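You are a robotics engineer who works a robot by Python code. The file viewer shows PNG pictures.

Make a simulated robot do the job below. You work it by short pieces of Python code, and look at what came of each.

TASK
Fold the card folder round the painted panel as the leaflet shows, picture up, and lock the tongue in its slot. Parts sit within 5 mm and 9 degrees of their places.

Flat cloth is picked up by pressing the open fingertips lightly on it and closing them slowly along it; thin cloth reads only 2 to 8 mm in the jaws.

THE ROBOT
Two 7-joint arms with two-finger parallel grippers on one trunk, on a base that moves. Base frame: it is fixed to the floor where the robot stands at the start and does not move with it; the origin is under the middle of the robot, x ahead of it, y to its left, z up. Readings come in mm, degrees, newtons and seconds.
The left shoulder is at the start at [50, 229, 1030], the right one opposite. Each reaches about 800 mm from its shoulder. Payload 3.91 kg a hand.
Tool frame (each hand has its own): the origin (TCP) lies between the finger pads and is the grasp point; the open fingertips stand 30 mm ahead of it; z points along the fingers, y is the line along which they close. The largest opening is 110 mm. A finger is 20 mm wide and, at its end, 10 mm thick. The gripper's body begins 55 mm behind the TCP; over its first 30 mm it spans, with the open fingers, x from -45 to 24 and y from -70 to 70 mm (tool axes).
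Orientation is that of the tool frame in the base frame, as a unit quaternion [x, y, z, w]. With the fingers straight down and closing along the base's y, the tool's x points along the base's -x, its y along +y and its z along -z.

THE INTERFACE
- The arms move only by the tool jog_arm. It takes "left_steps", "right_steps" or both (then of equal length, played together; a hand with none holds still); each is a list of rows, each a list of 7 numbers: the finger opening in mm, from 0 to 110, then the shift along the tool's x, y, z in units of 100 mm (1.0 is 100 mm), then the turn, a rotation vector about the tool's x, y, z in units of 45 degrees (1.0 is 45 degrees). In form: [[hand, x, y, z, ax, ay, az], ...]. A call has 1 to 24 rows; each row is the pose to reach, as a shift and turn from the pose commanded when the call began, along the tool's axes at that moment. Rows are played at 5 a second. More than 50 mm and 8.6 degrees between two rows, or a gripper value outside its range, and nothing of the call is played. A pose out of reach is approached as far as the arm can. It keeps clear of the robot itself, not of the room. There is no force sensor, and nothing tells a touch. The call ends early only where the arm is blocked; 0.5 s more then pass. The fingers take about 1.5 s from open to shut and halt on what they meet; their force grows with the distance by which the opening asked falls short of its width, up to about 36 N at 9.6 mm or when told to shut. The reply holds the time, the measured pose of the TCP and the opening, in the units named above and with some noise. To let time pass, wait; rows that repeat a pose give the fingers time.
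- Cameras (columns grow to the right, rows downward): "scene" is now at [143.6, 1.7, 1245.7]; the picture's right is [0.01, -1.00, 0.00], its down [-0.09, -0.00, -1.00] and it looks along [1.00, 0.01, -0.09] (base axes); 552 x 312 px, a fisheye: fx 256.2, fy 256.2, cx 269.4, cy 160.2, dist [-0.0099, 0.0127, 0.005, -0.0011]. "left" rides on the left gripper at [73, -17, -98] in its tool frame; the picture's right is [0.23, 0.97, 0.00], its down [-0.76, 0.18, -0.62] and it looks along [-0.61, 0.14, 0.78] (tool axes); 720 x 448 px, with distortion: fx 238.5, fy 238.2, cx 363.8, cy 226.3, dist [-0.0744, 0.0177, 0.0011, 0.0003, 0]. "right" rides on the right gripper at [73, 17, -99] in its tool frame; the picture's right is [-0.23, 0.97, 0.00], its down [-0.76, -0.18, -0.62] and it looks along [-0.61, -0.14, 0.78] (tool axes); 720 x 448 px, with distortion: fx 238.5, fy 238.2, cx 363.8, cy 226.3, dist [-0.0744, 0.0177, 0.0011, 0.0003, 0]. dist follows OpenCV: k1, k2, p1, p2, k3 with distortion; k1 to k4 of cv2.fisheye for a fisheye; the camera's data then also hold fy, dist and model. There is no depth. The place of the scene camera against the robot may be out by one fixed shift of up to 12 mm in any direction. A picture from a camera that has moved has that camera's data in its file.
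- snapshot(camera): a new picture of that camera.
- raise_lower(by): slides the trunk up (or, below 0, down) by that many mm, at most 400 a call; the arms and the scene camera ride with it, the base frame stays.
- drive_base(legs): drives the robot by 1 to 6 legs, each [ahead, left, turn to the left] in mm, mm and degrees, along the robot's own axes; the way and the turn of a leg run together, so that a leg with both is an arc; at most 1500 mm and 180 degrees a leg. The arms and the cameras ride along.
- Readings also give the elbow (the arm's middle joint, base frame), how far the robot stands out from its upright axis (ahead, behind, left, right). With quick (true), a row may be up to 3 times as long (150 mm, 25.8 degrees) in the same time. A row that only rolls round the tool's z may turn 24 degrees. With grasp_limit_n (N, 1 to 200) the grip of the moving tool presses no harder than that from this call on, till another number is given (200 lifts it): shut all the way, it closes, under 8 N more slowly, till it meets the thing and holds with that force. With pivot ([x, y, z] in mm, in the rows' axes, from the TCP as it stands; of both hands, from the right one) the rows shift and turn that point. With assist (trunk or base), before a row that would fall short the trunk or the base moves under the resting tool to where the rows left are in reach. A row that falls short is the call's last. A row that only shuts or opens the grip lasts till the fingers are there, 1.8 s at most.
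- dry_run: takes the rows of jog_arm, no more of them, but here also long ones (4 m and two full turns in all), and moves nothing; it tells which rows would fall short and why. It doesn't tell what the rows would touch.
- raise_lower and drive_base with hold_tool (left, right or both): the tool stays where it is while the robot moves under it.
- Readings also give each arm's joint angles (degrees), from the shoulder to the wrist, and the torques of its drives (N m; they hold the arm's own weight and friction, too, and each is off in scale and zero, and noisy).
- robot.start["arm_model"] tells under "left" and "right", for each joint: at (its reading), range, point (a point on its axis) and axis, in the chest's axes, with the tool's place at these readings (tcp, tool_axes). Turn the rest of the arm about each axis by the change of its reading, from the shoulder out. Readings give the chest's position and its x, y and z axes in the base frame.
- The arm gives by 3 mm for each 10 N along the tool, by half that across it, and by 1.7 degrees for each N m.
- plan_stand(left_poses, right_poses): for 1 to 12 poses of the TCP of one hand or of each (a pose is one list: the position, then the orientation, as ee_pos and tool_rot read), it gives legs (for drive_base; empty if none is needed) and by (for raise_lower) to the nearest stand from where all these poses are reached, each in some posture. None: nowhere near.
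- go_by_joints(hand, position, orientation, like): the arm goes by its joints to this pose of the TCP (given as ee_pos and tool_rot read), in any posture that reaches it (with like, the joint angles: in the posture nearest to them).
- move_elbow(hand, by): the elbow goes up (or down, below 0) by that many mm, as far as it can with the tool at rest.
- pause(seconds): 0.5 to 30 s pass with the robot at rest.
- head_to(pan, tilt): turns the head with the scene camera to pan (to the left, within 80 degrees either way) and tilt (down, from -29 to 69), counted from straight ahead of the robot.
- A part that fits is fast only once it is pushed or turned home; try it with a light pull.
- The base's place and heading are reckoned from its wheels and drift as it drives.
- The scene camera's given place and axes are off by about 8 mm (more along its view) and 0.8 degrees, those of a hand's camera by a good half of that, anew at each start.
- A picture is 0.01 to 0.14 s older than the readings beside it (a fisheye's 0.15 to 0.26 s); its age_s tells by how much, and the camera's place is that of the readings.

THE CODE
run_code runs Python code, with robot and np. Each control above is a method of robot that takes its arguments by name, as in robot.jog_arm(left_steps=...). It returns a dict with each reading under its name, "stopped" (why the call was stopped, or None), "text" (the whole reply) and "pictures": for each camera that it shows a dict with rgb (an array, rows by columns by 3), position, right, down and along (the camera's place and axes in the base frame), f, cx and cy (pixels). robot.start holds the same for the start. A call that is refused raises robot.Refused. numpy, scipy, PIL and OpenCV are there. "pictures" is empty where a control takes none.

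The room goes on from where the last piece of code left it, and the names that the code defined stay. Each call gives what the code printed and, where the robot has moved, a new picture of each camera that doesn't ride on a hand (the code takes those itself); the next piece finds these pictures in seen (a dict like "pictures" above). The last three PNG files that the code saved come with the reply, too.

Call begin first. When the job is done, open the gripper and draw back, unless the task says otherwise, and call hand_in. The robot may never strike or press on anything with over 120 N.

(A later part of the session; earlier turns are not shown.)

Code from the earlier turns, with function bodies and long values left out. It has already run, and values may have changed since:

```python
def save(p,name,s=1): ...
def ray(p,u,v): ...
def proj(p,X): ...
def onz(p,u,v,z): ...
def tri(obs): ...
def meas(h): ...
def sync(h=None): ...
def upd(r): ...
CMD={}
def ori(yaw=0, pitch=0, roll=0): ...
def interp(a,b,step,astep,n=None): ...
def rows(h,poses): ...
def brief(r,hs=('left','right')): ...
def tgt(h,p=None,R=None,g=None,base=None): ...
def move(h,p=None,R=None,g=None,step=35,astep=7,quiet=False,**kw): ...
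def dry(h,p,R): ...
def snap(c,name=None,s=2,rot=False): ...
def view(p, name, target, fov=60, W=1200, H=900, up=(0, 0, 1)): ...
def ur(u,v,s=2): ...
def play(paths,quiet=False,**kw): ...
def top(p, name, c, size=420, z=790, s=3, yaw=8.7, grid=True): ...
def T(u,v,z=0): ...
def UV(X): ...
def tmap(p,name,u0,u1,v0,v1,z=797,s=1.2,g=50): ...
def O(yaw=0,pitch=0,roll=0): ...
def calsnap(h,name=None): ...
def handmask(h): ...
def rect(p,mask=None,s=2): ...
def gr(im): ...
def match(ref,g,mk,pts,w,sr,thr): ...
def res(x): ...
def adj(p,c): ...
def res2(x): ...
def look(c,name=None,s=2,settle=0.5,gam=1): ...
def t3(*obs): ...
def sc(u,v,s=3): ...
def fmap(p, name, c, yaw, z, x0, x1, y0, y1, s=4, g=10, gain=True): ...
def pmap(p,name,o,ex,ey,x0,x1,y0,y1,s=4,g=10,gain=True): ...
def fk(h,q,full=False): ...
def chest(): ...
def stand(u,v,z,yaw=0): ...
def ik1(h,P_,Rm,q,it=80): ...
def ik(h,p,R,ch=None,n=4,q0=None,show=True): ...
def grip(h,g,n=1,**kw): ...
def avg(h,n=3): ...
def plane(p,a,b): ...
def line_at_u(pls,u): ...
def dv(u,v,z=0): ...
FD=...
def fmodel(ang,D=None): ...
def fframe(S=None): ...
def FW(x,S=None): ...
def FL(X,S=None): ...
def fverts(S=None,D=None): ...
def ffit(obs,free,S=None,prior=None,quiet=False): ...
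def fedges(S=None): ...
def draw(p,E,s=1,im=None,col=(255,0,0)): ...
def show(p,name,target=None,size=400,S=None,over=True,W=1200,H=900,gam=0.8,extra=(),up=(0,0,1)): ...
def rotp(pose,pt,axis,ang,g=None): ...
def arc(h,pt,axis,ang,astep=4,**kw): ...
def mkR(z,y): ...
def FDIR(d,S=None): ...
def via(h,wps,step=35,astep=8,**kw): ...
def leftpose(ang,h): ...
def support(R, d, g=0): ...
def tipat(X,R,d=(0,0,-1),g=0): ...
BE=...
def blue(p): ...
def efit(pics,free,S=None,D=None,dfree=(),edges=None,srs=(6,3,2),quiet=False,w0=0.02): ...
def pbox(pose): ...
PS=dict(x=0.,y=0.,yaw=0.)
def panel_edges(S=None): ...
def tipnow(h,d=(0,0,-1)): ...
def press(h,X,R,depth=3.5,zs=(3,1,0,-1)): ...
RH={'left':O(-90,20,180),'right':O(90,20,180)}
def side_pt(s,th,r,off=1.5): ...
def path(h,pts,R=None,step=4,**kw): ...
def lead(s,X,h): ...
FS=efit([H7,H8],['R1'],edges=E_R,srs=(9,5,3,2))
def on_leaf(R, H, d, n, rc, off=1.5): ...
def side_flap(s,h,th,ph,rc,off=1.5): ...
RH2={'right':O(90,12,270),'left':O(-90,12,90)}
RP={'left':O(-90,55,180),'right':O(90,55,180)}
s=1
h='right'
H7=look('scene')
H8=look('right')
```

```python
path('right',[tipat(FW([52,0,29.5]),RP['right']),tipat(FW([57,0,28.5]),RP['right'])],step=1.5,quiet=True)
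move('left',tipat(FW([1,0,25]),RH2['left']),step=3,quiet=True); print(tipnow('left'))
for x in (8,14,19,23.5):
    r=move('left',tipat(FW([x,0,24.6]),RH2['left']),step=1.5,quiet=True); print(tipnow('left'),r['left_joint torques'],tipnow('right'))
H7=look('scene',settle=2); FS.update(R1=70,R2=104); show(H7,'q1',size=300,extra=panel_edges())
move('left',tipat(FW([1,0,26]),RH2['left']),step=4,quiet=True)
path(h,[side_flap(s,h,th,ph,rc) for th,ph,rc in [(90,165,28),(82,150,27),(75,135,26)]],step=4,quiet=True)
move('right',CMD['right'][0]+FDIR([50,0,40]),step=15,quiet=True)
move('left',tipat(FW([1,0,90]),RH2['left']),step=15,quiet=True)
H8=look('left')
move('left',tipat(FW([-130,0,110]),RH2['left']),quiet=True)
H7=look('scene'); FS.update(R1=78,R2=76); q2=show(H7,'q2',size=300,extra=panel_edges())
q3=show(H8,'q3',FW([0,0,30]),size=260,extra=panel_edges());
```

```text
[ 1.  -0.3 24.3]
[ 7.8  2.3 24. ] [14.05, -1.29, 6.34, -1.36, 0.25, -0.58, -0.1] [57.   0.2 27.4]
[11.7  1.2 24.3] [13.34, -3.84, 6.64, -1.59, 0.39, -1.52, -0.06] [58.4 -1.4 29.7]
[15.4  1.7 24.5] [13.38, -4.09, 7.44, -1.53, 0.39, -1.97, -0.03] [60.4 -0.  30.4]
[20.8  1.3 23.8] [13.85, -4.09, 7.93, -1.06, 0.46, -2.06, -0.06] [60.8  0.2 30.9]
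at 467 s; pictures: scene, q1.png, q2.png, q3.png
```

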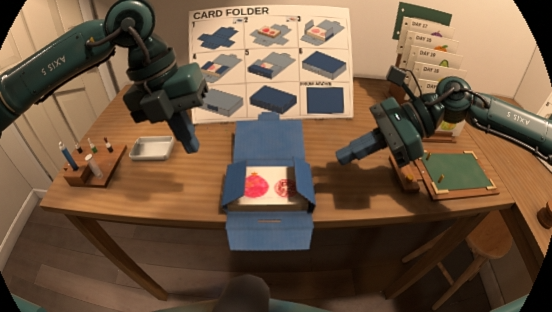

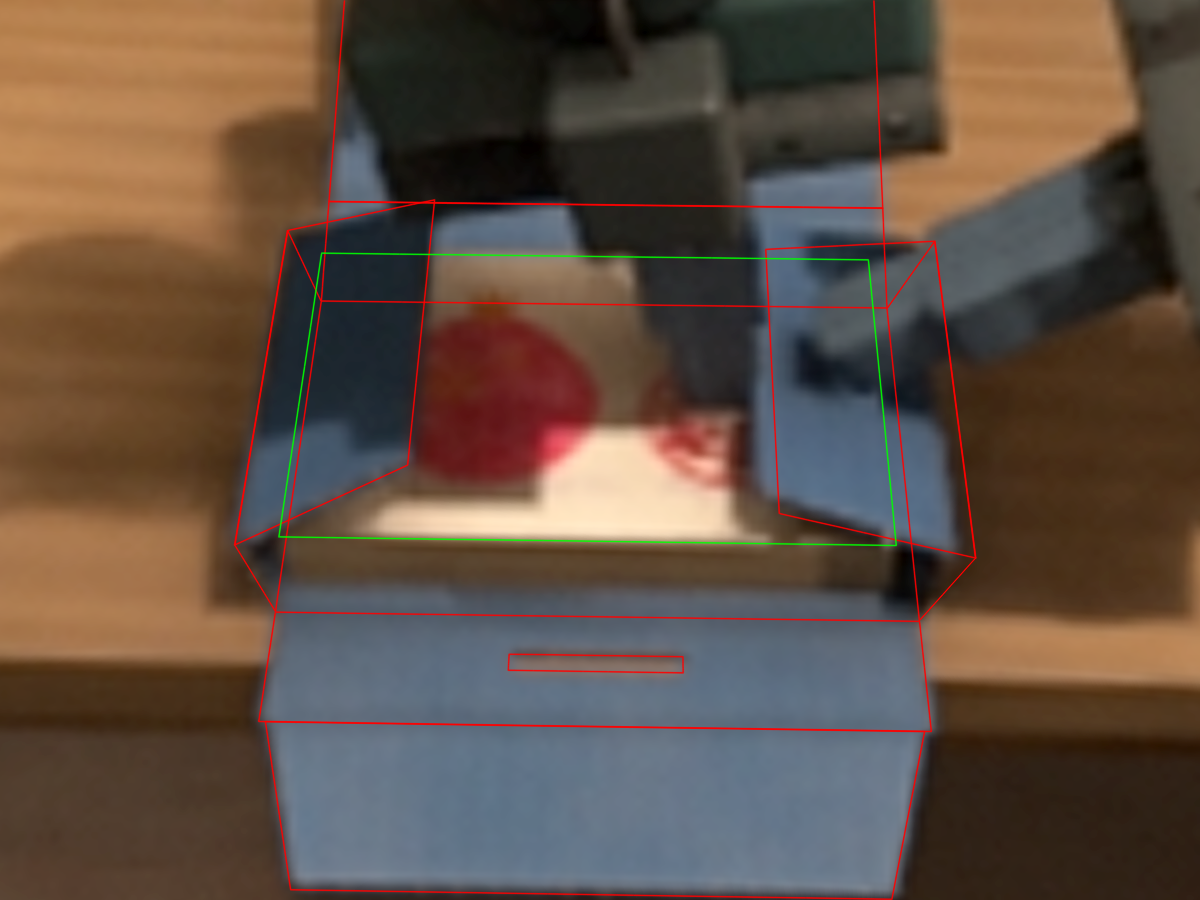

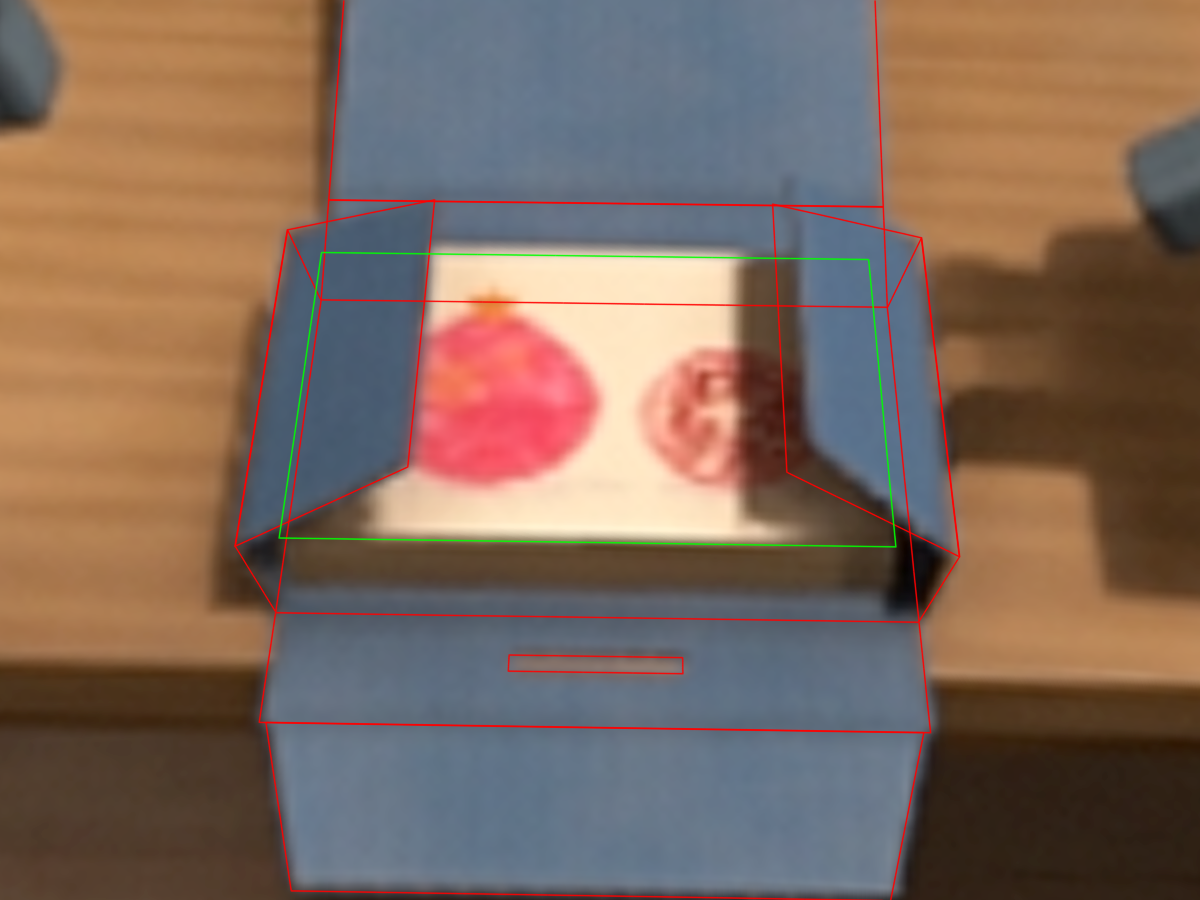

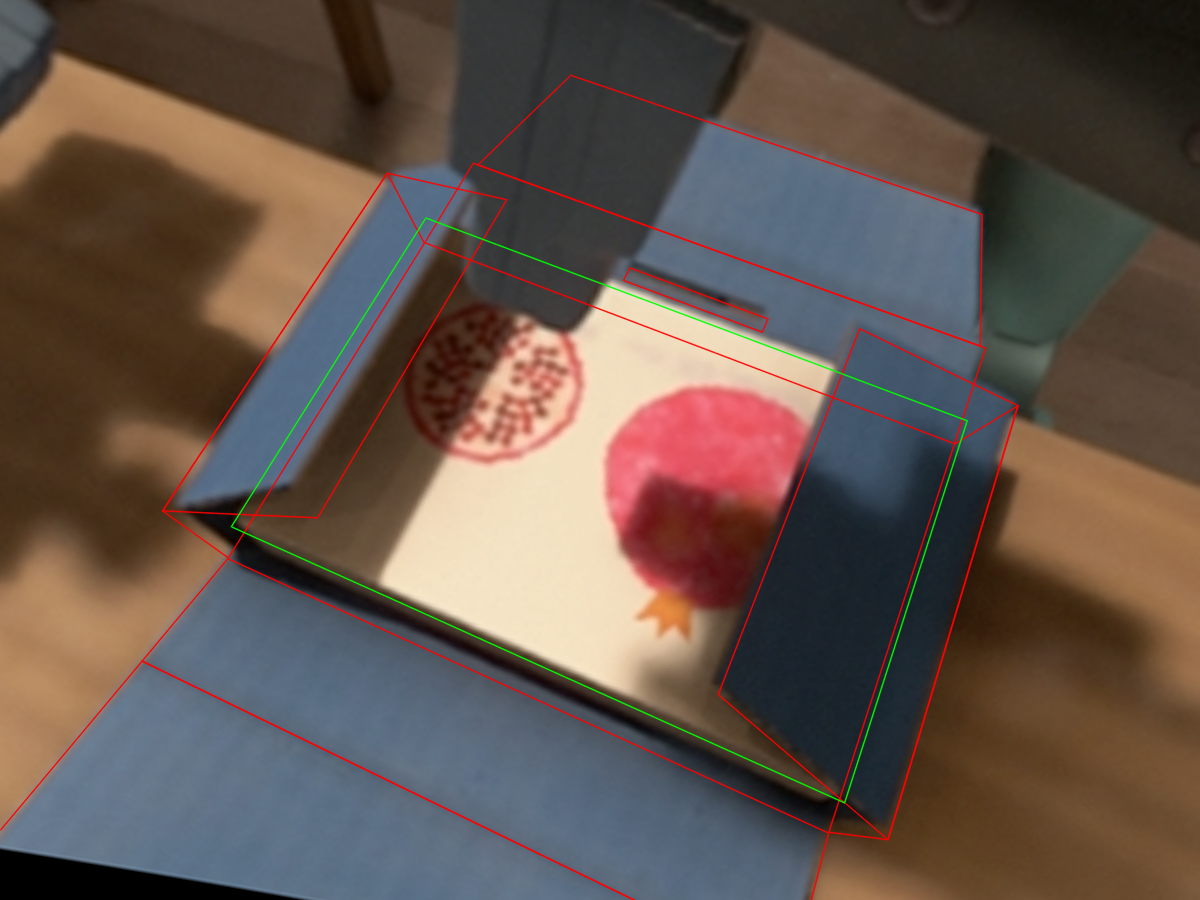

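```python
FS.update(R1=80,R2=59)
RH3=O(-90,5,90)
move('left',tipat(FW([0,0,90]),RH3),RH3,quiet=True)
move('left',tipat(FW([-1,0,30]),RH3),step=12,quiet=True)
press('left',[-1,0,22.8],RH3,zs=(1,),depth=2.5)
path(h,[side_flap(s,h,th,ph,rc) for th,ph,rc in [(78,125,26)]],step=12,quiet=True)
path(h,[side_flap(s,h,th,ph,rc) for th,ph,rc in [(92,140,27),(103,152,29),(105,165,31),(105,177,33)]],step=3,quiet=True)
move('left',tipat(FW([0,0,24.3]),RH3),step=3,quiet=True)
move('left',tipat(FW([5,0,24.3]),RH3),step=2,quiet=True)
print(tipnow('left'),tipnow('right'))
H7=look('scene'); FS.update(R1=105,R2=72); show(H7,'q1',size=300,extra=panel_edges())
def both(dl,dr,n=3,**kw):
    return play({k:interp(CMD[k],tgt(k,CMD[k][0]+FDIR(d)),0,0,n=n) for k,d in (('left',dl),('right',dr))},quiet=True,**kw)
for i in range(4):
    r=both([4,0,0],[3.3,0,0.15 if i<2 else -0.3]); print(tipnow('left'),r['left_joint torques'],tipnow('right'))
H7=look('scene',settle=1); FS.update(R1=71,R2=106); show(H7,'q2',size=300,extra=panel_edges());
```

```text
1 [-0.5  1.1 23.6] [13.92, -1.55, 5.85, -1.56, 0.11, -0.36, -0.11]
   -2.5 [-0.4  1.1 23.6] [11.68, -1.14, 4.32, -1.88, 0.08, -0.26, -0.11]
[ 6.   1.  24.3] [41.8 -1.2 29.7]
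[ 8.9  1.3 23.9] [13.91, -1.43, 6.1, -1.4, 0.13, -0.51, -0.17] [45.1 -0.7 28.9]
[11.7  1.2 22.1] [14.94, -2.05, 7.31, -1.1, 0.44, -0.56, -0.1] [46.4 -1.4 30.2]
[16.4  1.  22.8] [14.38, -1.55, 6.78, -1.42, 0.18, -0.61, -0.07] [50.9 -2.7 30.2]
[21.   0.8 23.8] [13.38, -1.59, 6.6, -1.97, 0.21, -0.55, -0.05] [54.9 -2.1 28.7]
at 483 s; pictures: scene, q1.png, q2.png
```

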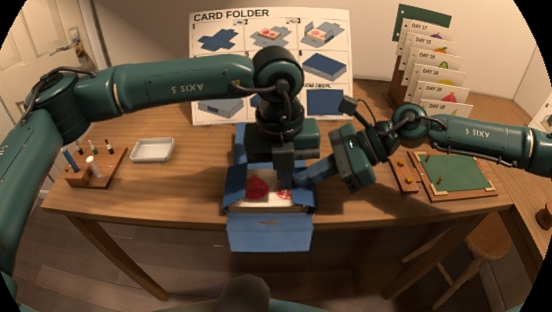

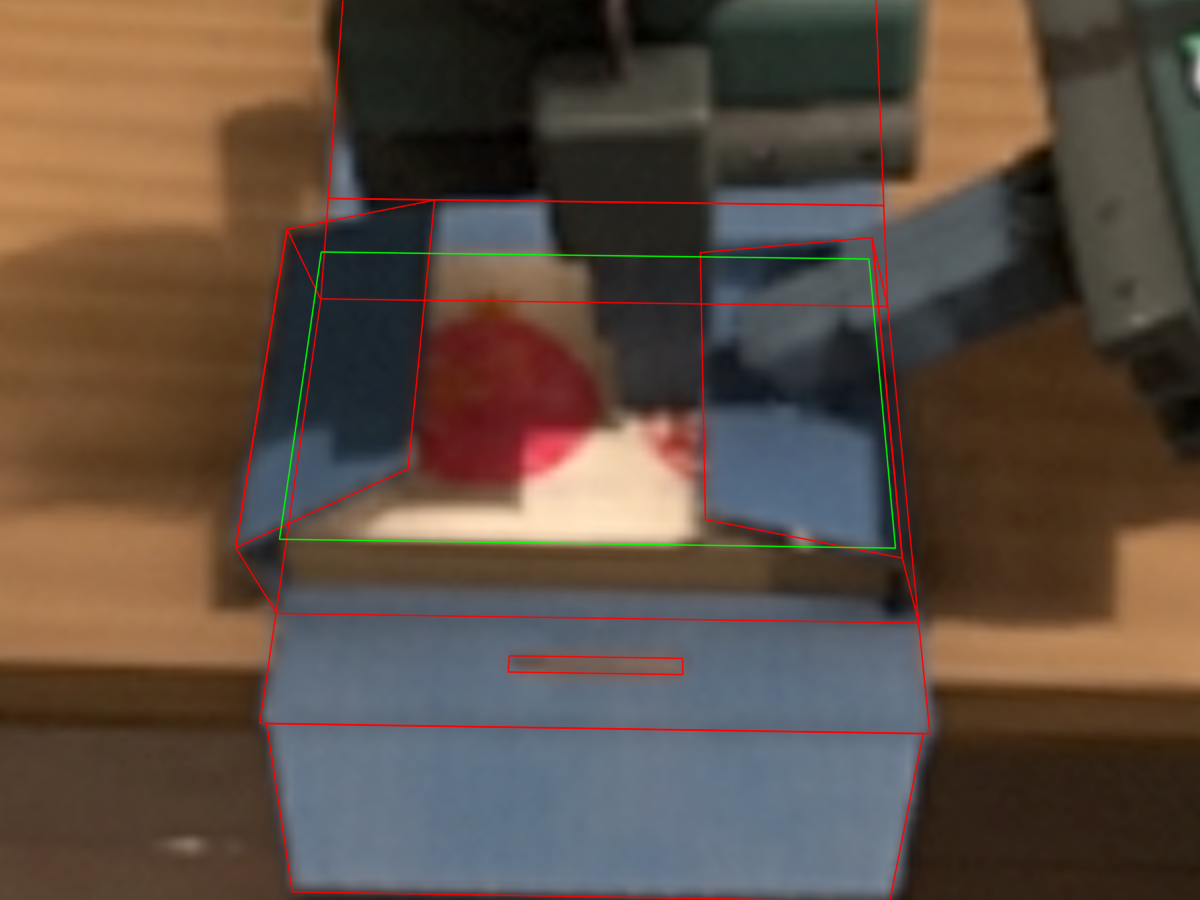

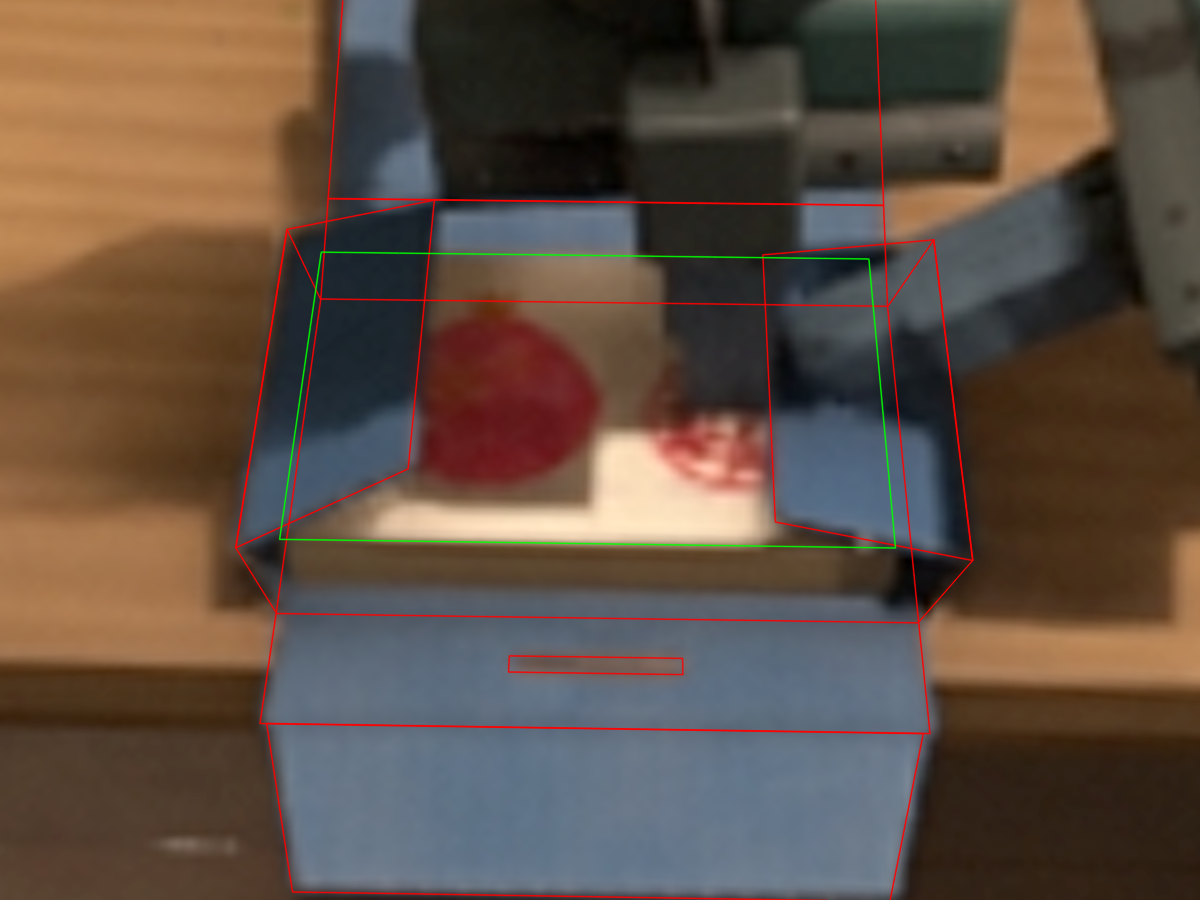

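```python
r=both([2,0,0],[2,0,-0.7],n=2); robot.pause(seconds=2)
r=both([-12,0,1],[-7,0,2],n=4)
move('left',tipat(FW([-2,0,27]),RH3),step=4,quiet=True)
path(h,[side_flap(s,h,th,ph,rc) for th,ph,rc in [(90,165,28),(82,150,27),(75,135,26)]],step=4,quiet=True)
move('right',CMD['right'][0]+FDIR([60,0,40]),step=15,quiet=True)
move('left',tipat(FW([-2,0,90]),RH3),step=15,quiet=True)
move('left',FW([-20,40,150]),O(180,0),g=110,quiet=True)
H8=look('left')
move('left',FW([-170,0,150]),quiet=True)
H7=look('scene'); FS.update(R1=80,R2=76); q2=show(H7,'q2',size=300,extra=panel_edges())
q3=show(H8,'q3',FW([0,0,30]),size=260,extra=panel_edges(),up=FDIR([0,1,0]));
```

```text
at 497 s; pictures: scene, q2.png, q3.png
```

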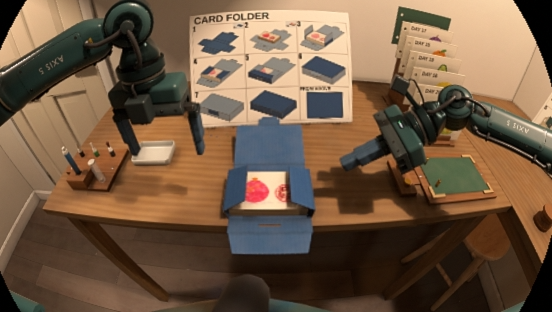

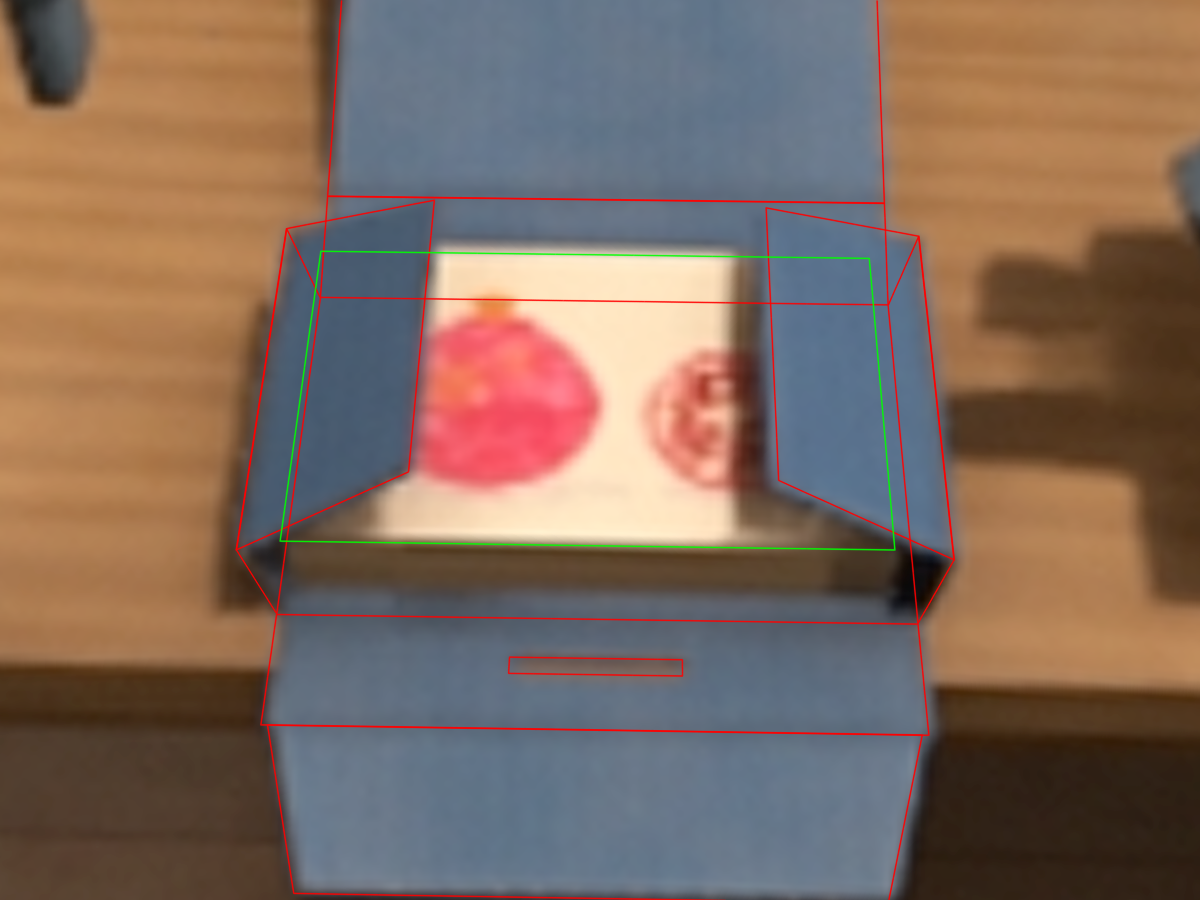

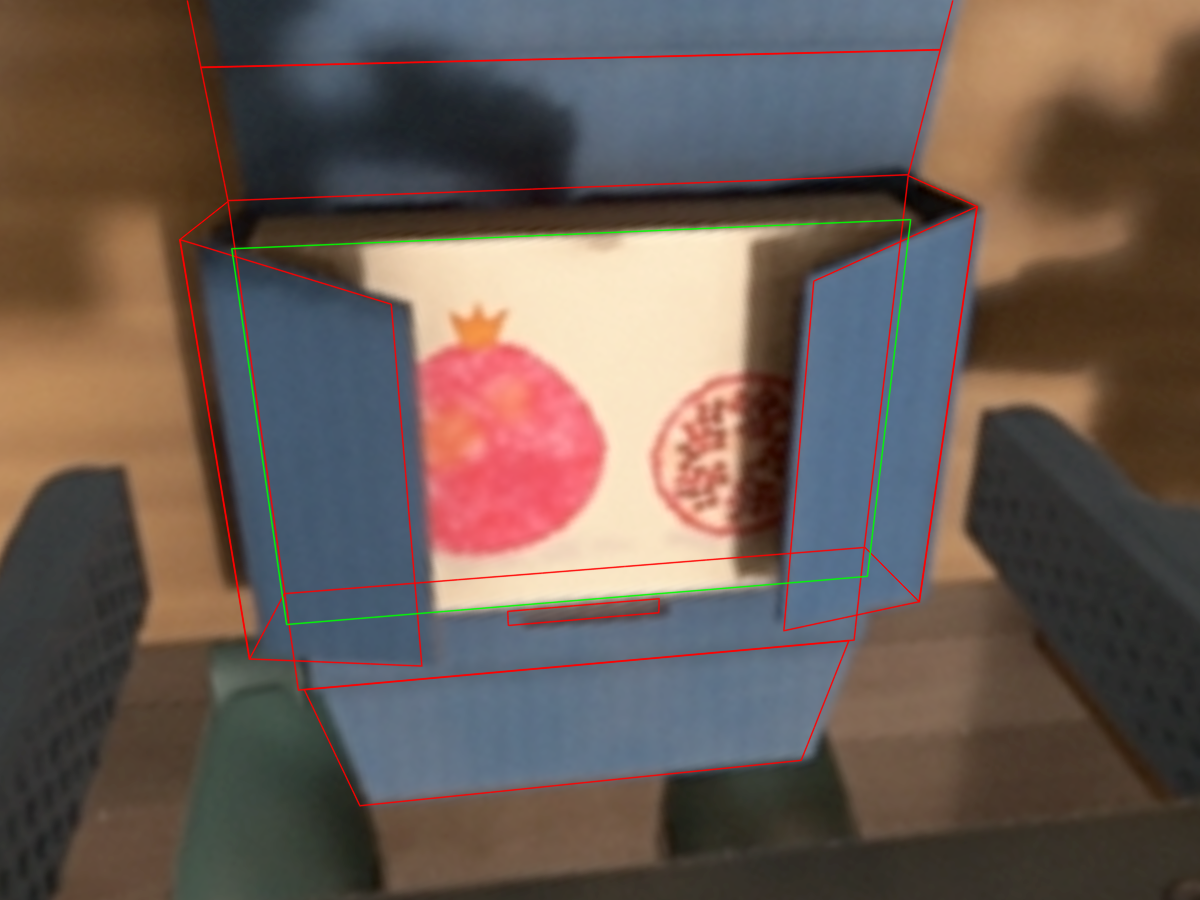

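```python
FS.update(L1=81,L2=76,R1=80,R2=79); PS.update(x=-1,y=1)
print(UV(chest()[0]))
for su,sz in ((-490,1060),(-460,1120)):
    st_=stand(su,-555,sz); print('stand',su,sz)
    for hd in (0,):
        R=O(hd,55,180)
        for X in ([0,-135,-20],[0,-35,32]):
            print(' push',hd,X); ik('right',tipat(FW(X),R),R,st_,n=2)
    print(' hold'); ik('left',tipat(FW([-5,25,22]),RH['left']),RH['left'],st_,n=1)
```

```text
[-368.8 -552.2 1055. ]
stand -490 1060
 push 0 [0, -135, -20]
   margin 14 [  93    3 -123  123 -150   97  133] elbow [-129. -785. 1067.]
 push 0 [0, -35, 32]
   margin 16 [  95   13 -112  112 -148   85  112] elbow [-134. -837. 1077.]
 hold
   margin 36 [ 85  13 -86  62 -83  75 -43] elbow [-135. -274. 1033.]
stand -460 1120
 push 0 [0, -135, -20]
   margin 8 [  85   -3 -131  120 -156   99  140] elbow [-103. -755. 1083.]
 push 0 [0, -35, 32]
   margin 10 [  90    9 -120  113 -154   86  122] elbow [-101. -816. 1112.]
 hold
   margin 40 [ 79  17 -88  71 -88  69 -38] elbow [-113. -256. 1061.]
at 497 s; pictures: none, as the robot has not moved
```

```python
move('left',FW([-120,40,170]),RH['left'],g=0,quiet=True)
move('right',FW([150,-10,150]),O(60,45,90),quiet=True)
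r=upd(robot.drive_base(legs=[[-120,0,0]])); sync(); CMD['left'][2]=0;CMD['right'][2]=0; print(UV(chest()[0]),r['stopped'])
r=upd(robot.head_to(pan=0,tilt=40))
RF=O(0,55,0)
move('right',FW([0,-150,110]),RF,quiet=True)
H8=look('right'); H7=look('scene')
E_F=[e for e in BE if e[0][0] in 'FB']
s1=efit([H7],['u','v','yaw'],edges=E_F); s2=efit([H8],['u','v','yaw'],edges=E_F)
show(H7,'q2',size=400,extra=panel_edges()); show(H8,'q3',FW([0,-50,10]),size=260,extra=panel_edges());
```

```text
[-488.2 -552.5 1064.7] None
{'u': 48.7, 'v': -557.8, 'yaw': 0.0} {} n 73 med 0.11
{'u': 54.3, 'v': -559.9, 'yaw': 0.1} {} n 105 med 0.30
at 509 s; pictures: scene, q2.png, q3.png
```

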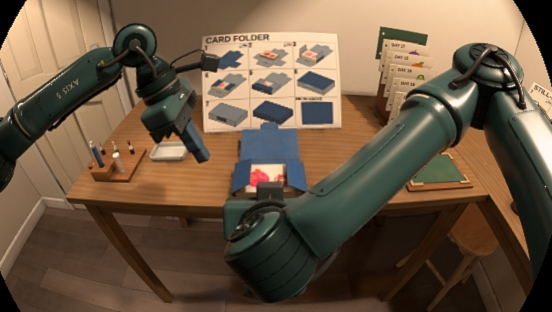

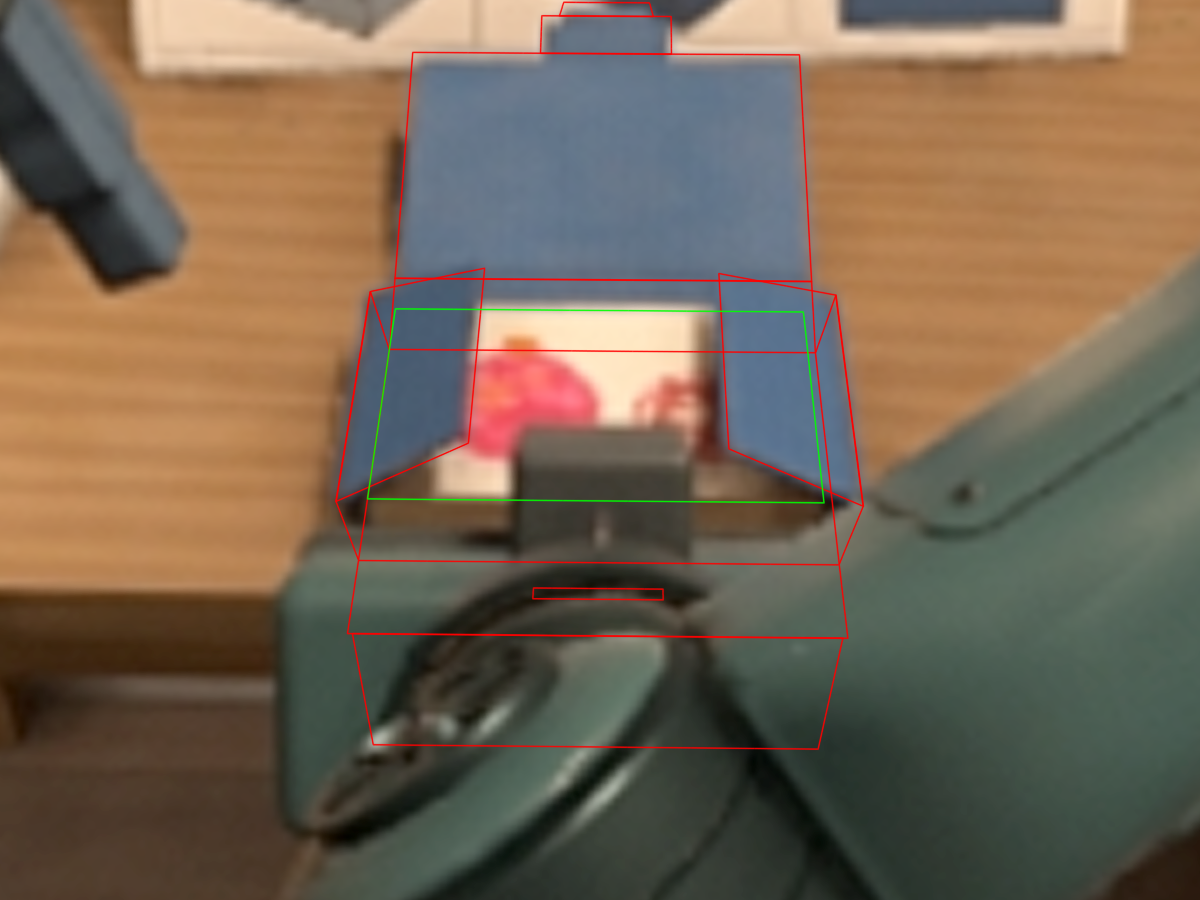

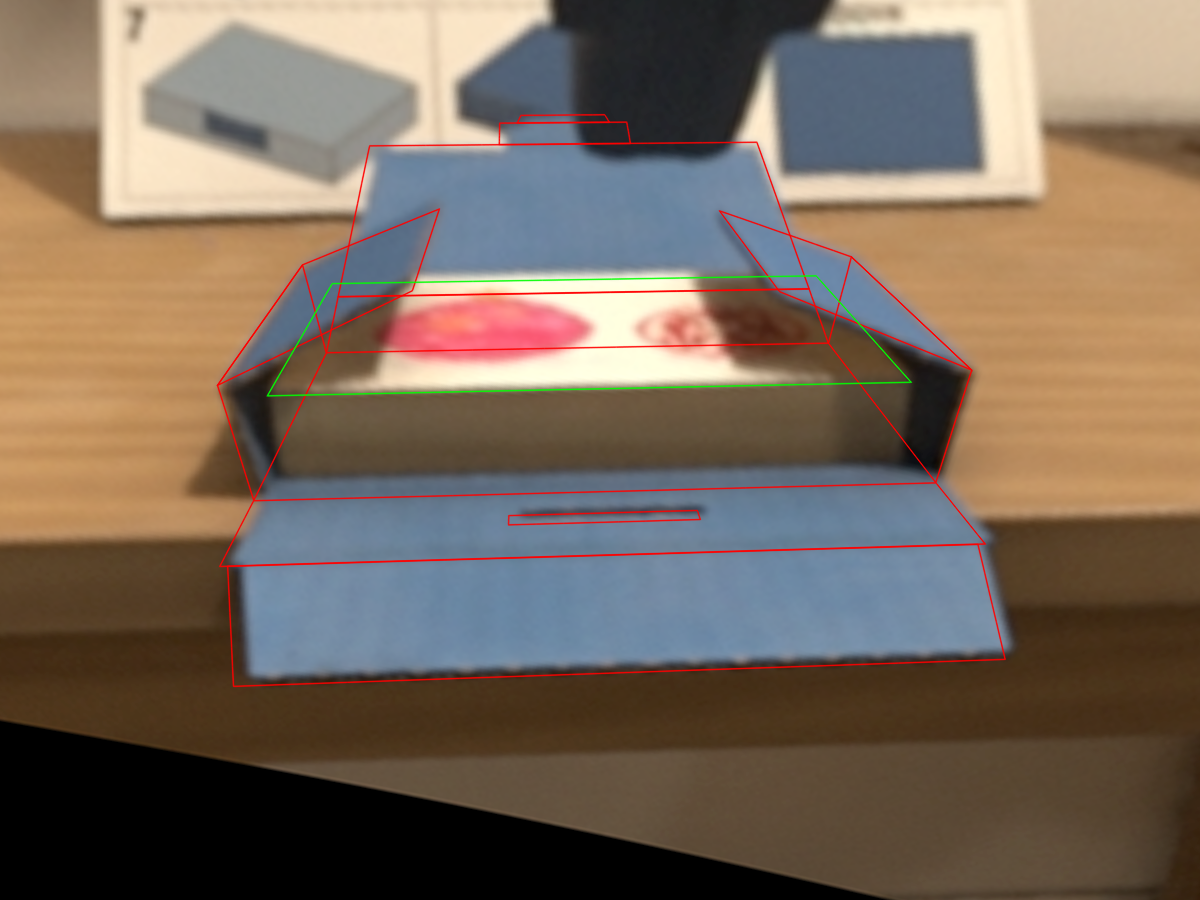

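```python
FS=efit([H8],['u','v','yaw','B1'],edges=E_F); FS['u']-=0.7
move('right',FW([0,-190,40]),quiet=True)
move('left',tipat(FW([-10,24,90]),RH['left']),RH['left'],quiet=True)
move('left',tipat(FW([-10,24,30]),RH['left']),step=12,quiet=True)
press('left',[-10,24,22.3],RH['left'],zs=(2,0),depth=3.5)
def front_pt(th,r,off=1.5):
    t=np.radians(th); return np.array([0,-(FD['b']+r*np.cos(t)+off*np.sin(t)),r*np.sin(t)-off*np.cos(t)])
def flead(X): return FW(X)-support(RF,FDIR([0,1,0]))
def front_flap(th,ph,rc,off=1.5,R=None):
    H=front_pt(th,FD['fw'],0); t=np.radians(ph)
    return on_leaf(R or RF,H,[0,-np.cos(t),np.sin(t)],[0,np.sin(t),np.cos(t)],rc,off)
path('right',[flead([0,-140,-22]),flead([0,-108,-17])],step=12,quiet=True)
H8=look('right'); show(H8,'q3',FW([0,-80,0]),size=260,extra=panel_edges())
path('right',[flead(front_pt(th,r)) for th,r in [(0,58),(15,57),(30,54),(42,46),(52,32),(60,25),(72,24),(82,24)]],step=4)
H8=look('right'); H7=look('scene'); FS['F1']=82; show(H8,'q1',FW([0,-50,30]),size=260,extra=panel_edges()); show(H7,'q2',size=300,extra=panel_edges());
```

```text
{'u': 54.3, 'v': -559.9, 'yaw': 0.1, 'B1': 16.1} {} n 112 med 0.25
   2 [-9.9 23.8 22.1] [16.72, -0.48, 5.24, -0.32, 0.32, -0.48, -0.17]
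   0 [-9.8 23.9 22.1] [13.79, -0.69, 4.25, -0.66, 0.16, -0.56, -0.2]
   -3.5 [-9.8 23.8 22. ] [10.95, -1.19, 3.08, -0.7, -0.09, -0.48, -0.16]
right pos [586.8  62.2 838. ] err [-2.4  0.4  4.2] rot err [-0.2 -0.5  0.1] w 0.1 q [104.7, 4.8, -126.4, 116.6, -144.4, 81.3, -50.0]
at 524 s; pictures: scene, q3.png, q1.png, q2.png
```

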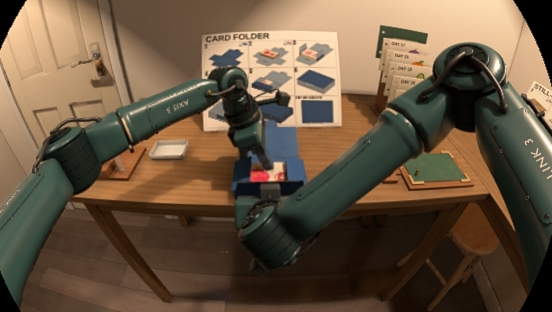

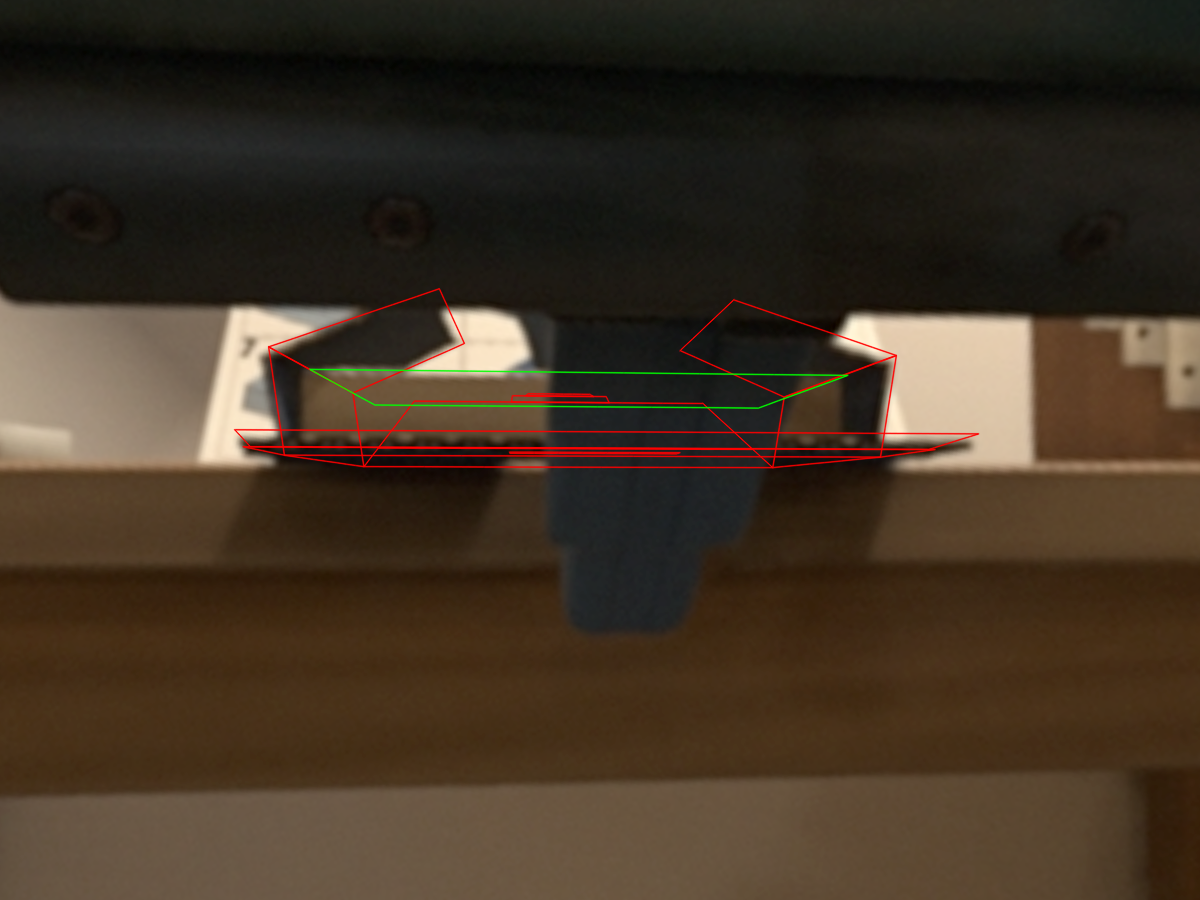

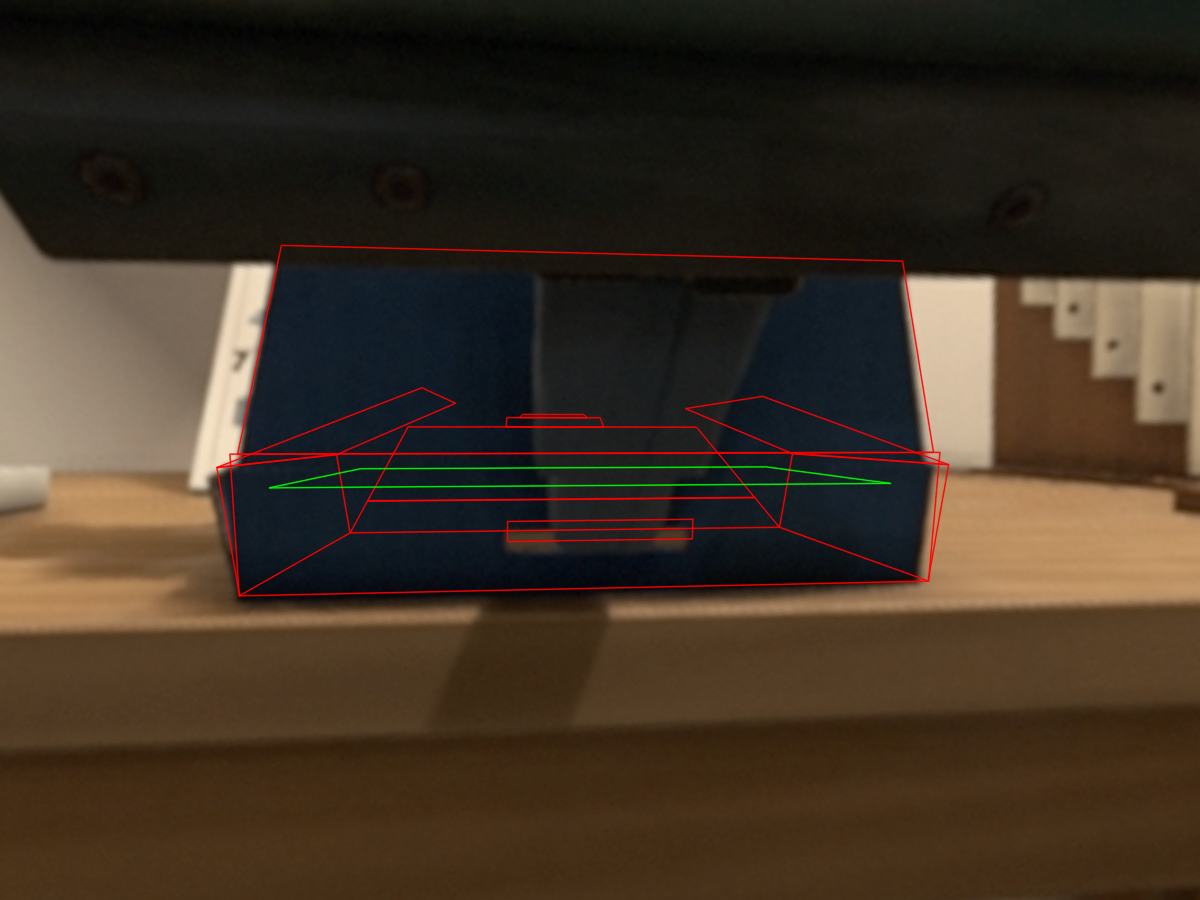

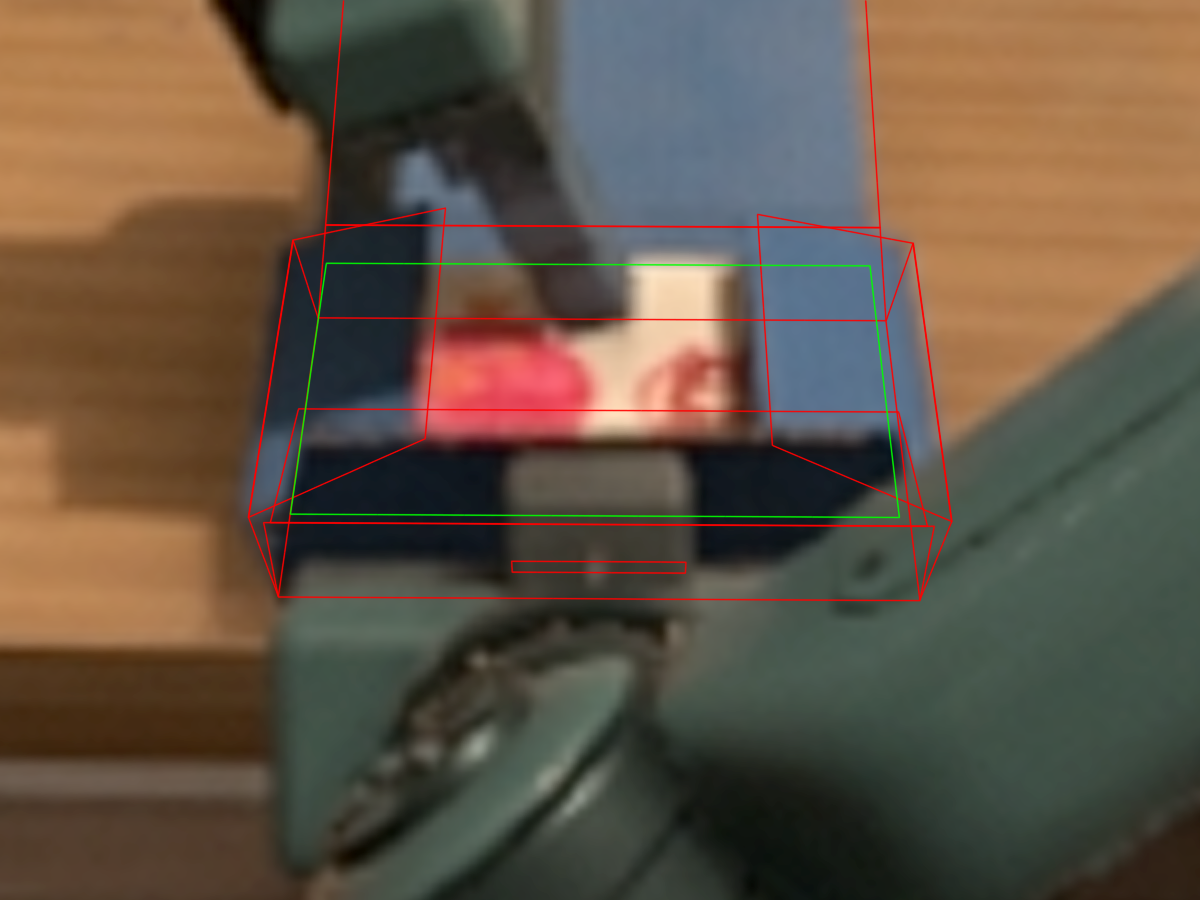

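```python
for th in (90,96,101,105):
    r=path('right',[flead(front_pt(th,23))],step=2.5,quiet=True); print(th,tipnow('right',FDIR([0,1,0])),r['right_joint torques'],tipnow('left'))
H8=look('right'); H7=look('scene'); FS['F1']=95; FS['v']+=1.5; show(H8,'q1',FW([0,-50,30]),size=260,extra=panel_edges()); show(H7,'q2',size=300,extra=panel_edges());
H9=look('left'); show(H9,'q3',FW([0,-40,30]),size=260,extra=panel_edges());
```

```text
90 [ -0.4 -51.   27.9] [9.44, 2.68, 3.15, -1.27, 0.1, 0.0, -0.09] [-8.8 23.5 22.7]
96 [ -0.7 -49.6  27.7] [9.23, 2.88, 3.24, -1.11, 0.12, 0.07, -0.12] [-8.8 23.5 22.7]
101 [ -0.2 -49.6  26.1] [10.85, 3.25, 4.56, -2.47, -0.38, 0.49, -0.08] [-8.9 23.5 22.7]
105 [  0.1 -48.3  25.8] [11.0, 2.25, 4.06, -2.9, -0.67, 0.3, -0.11] [-8.9 23.2 22.7]
at 528 s; pictures: scene, q1.png, q2.png, q3.png
```

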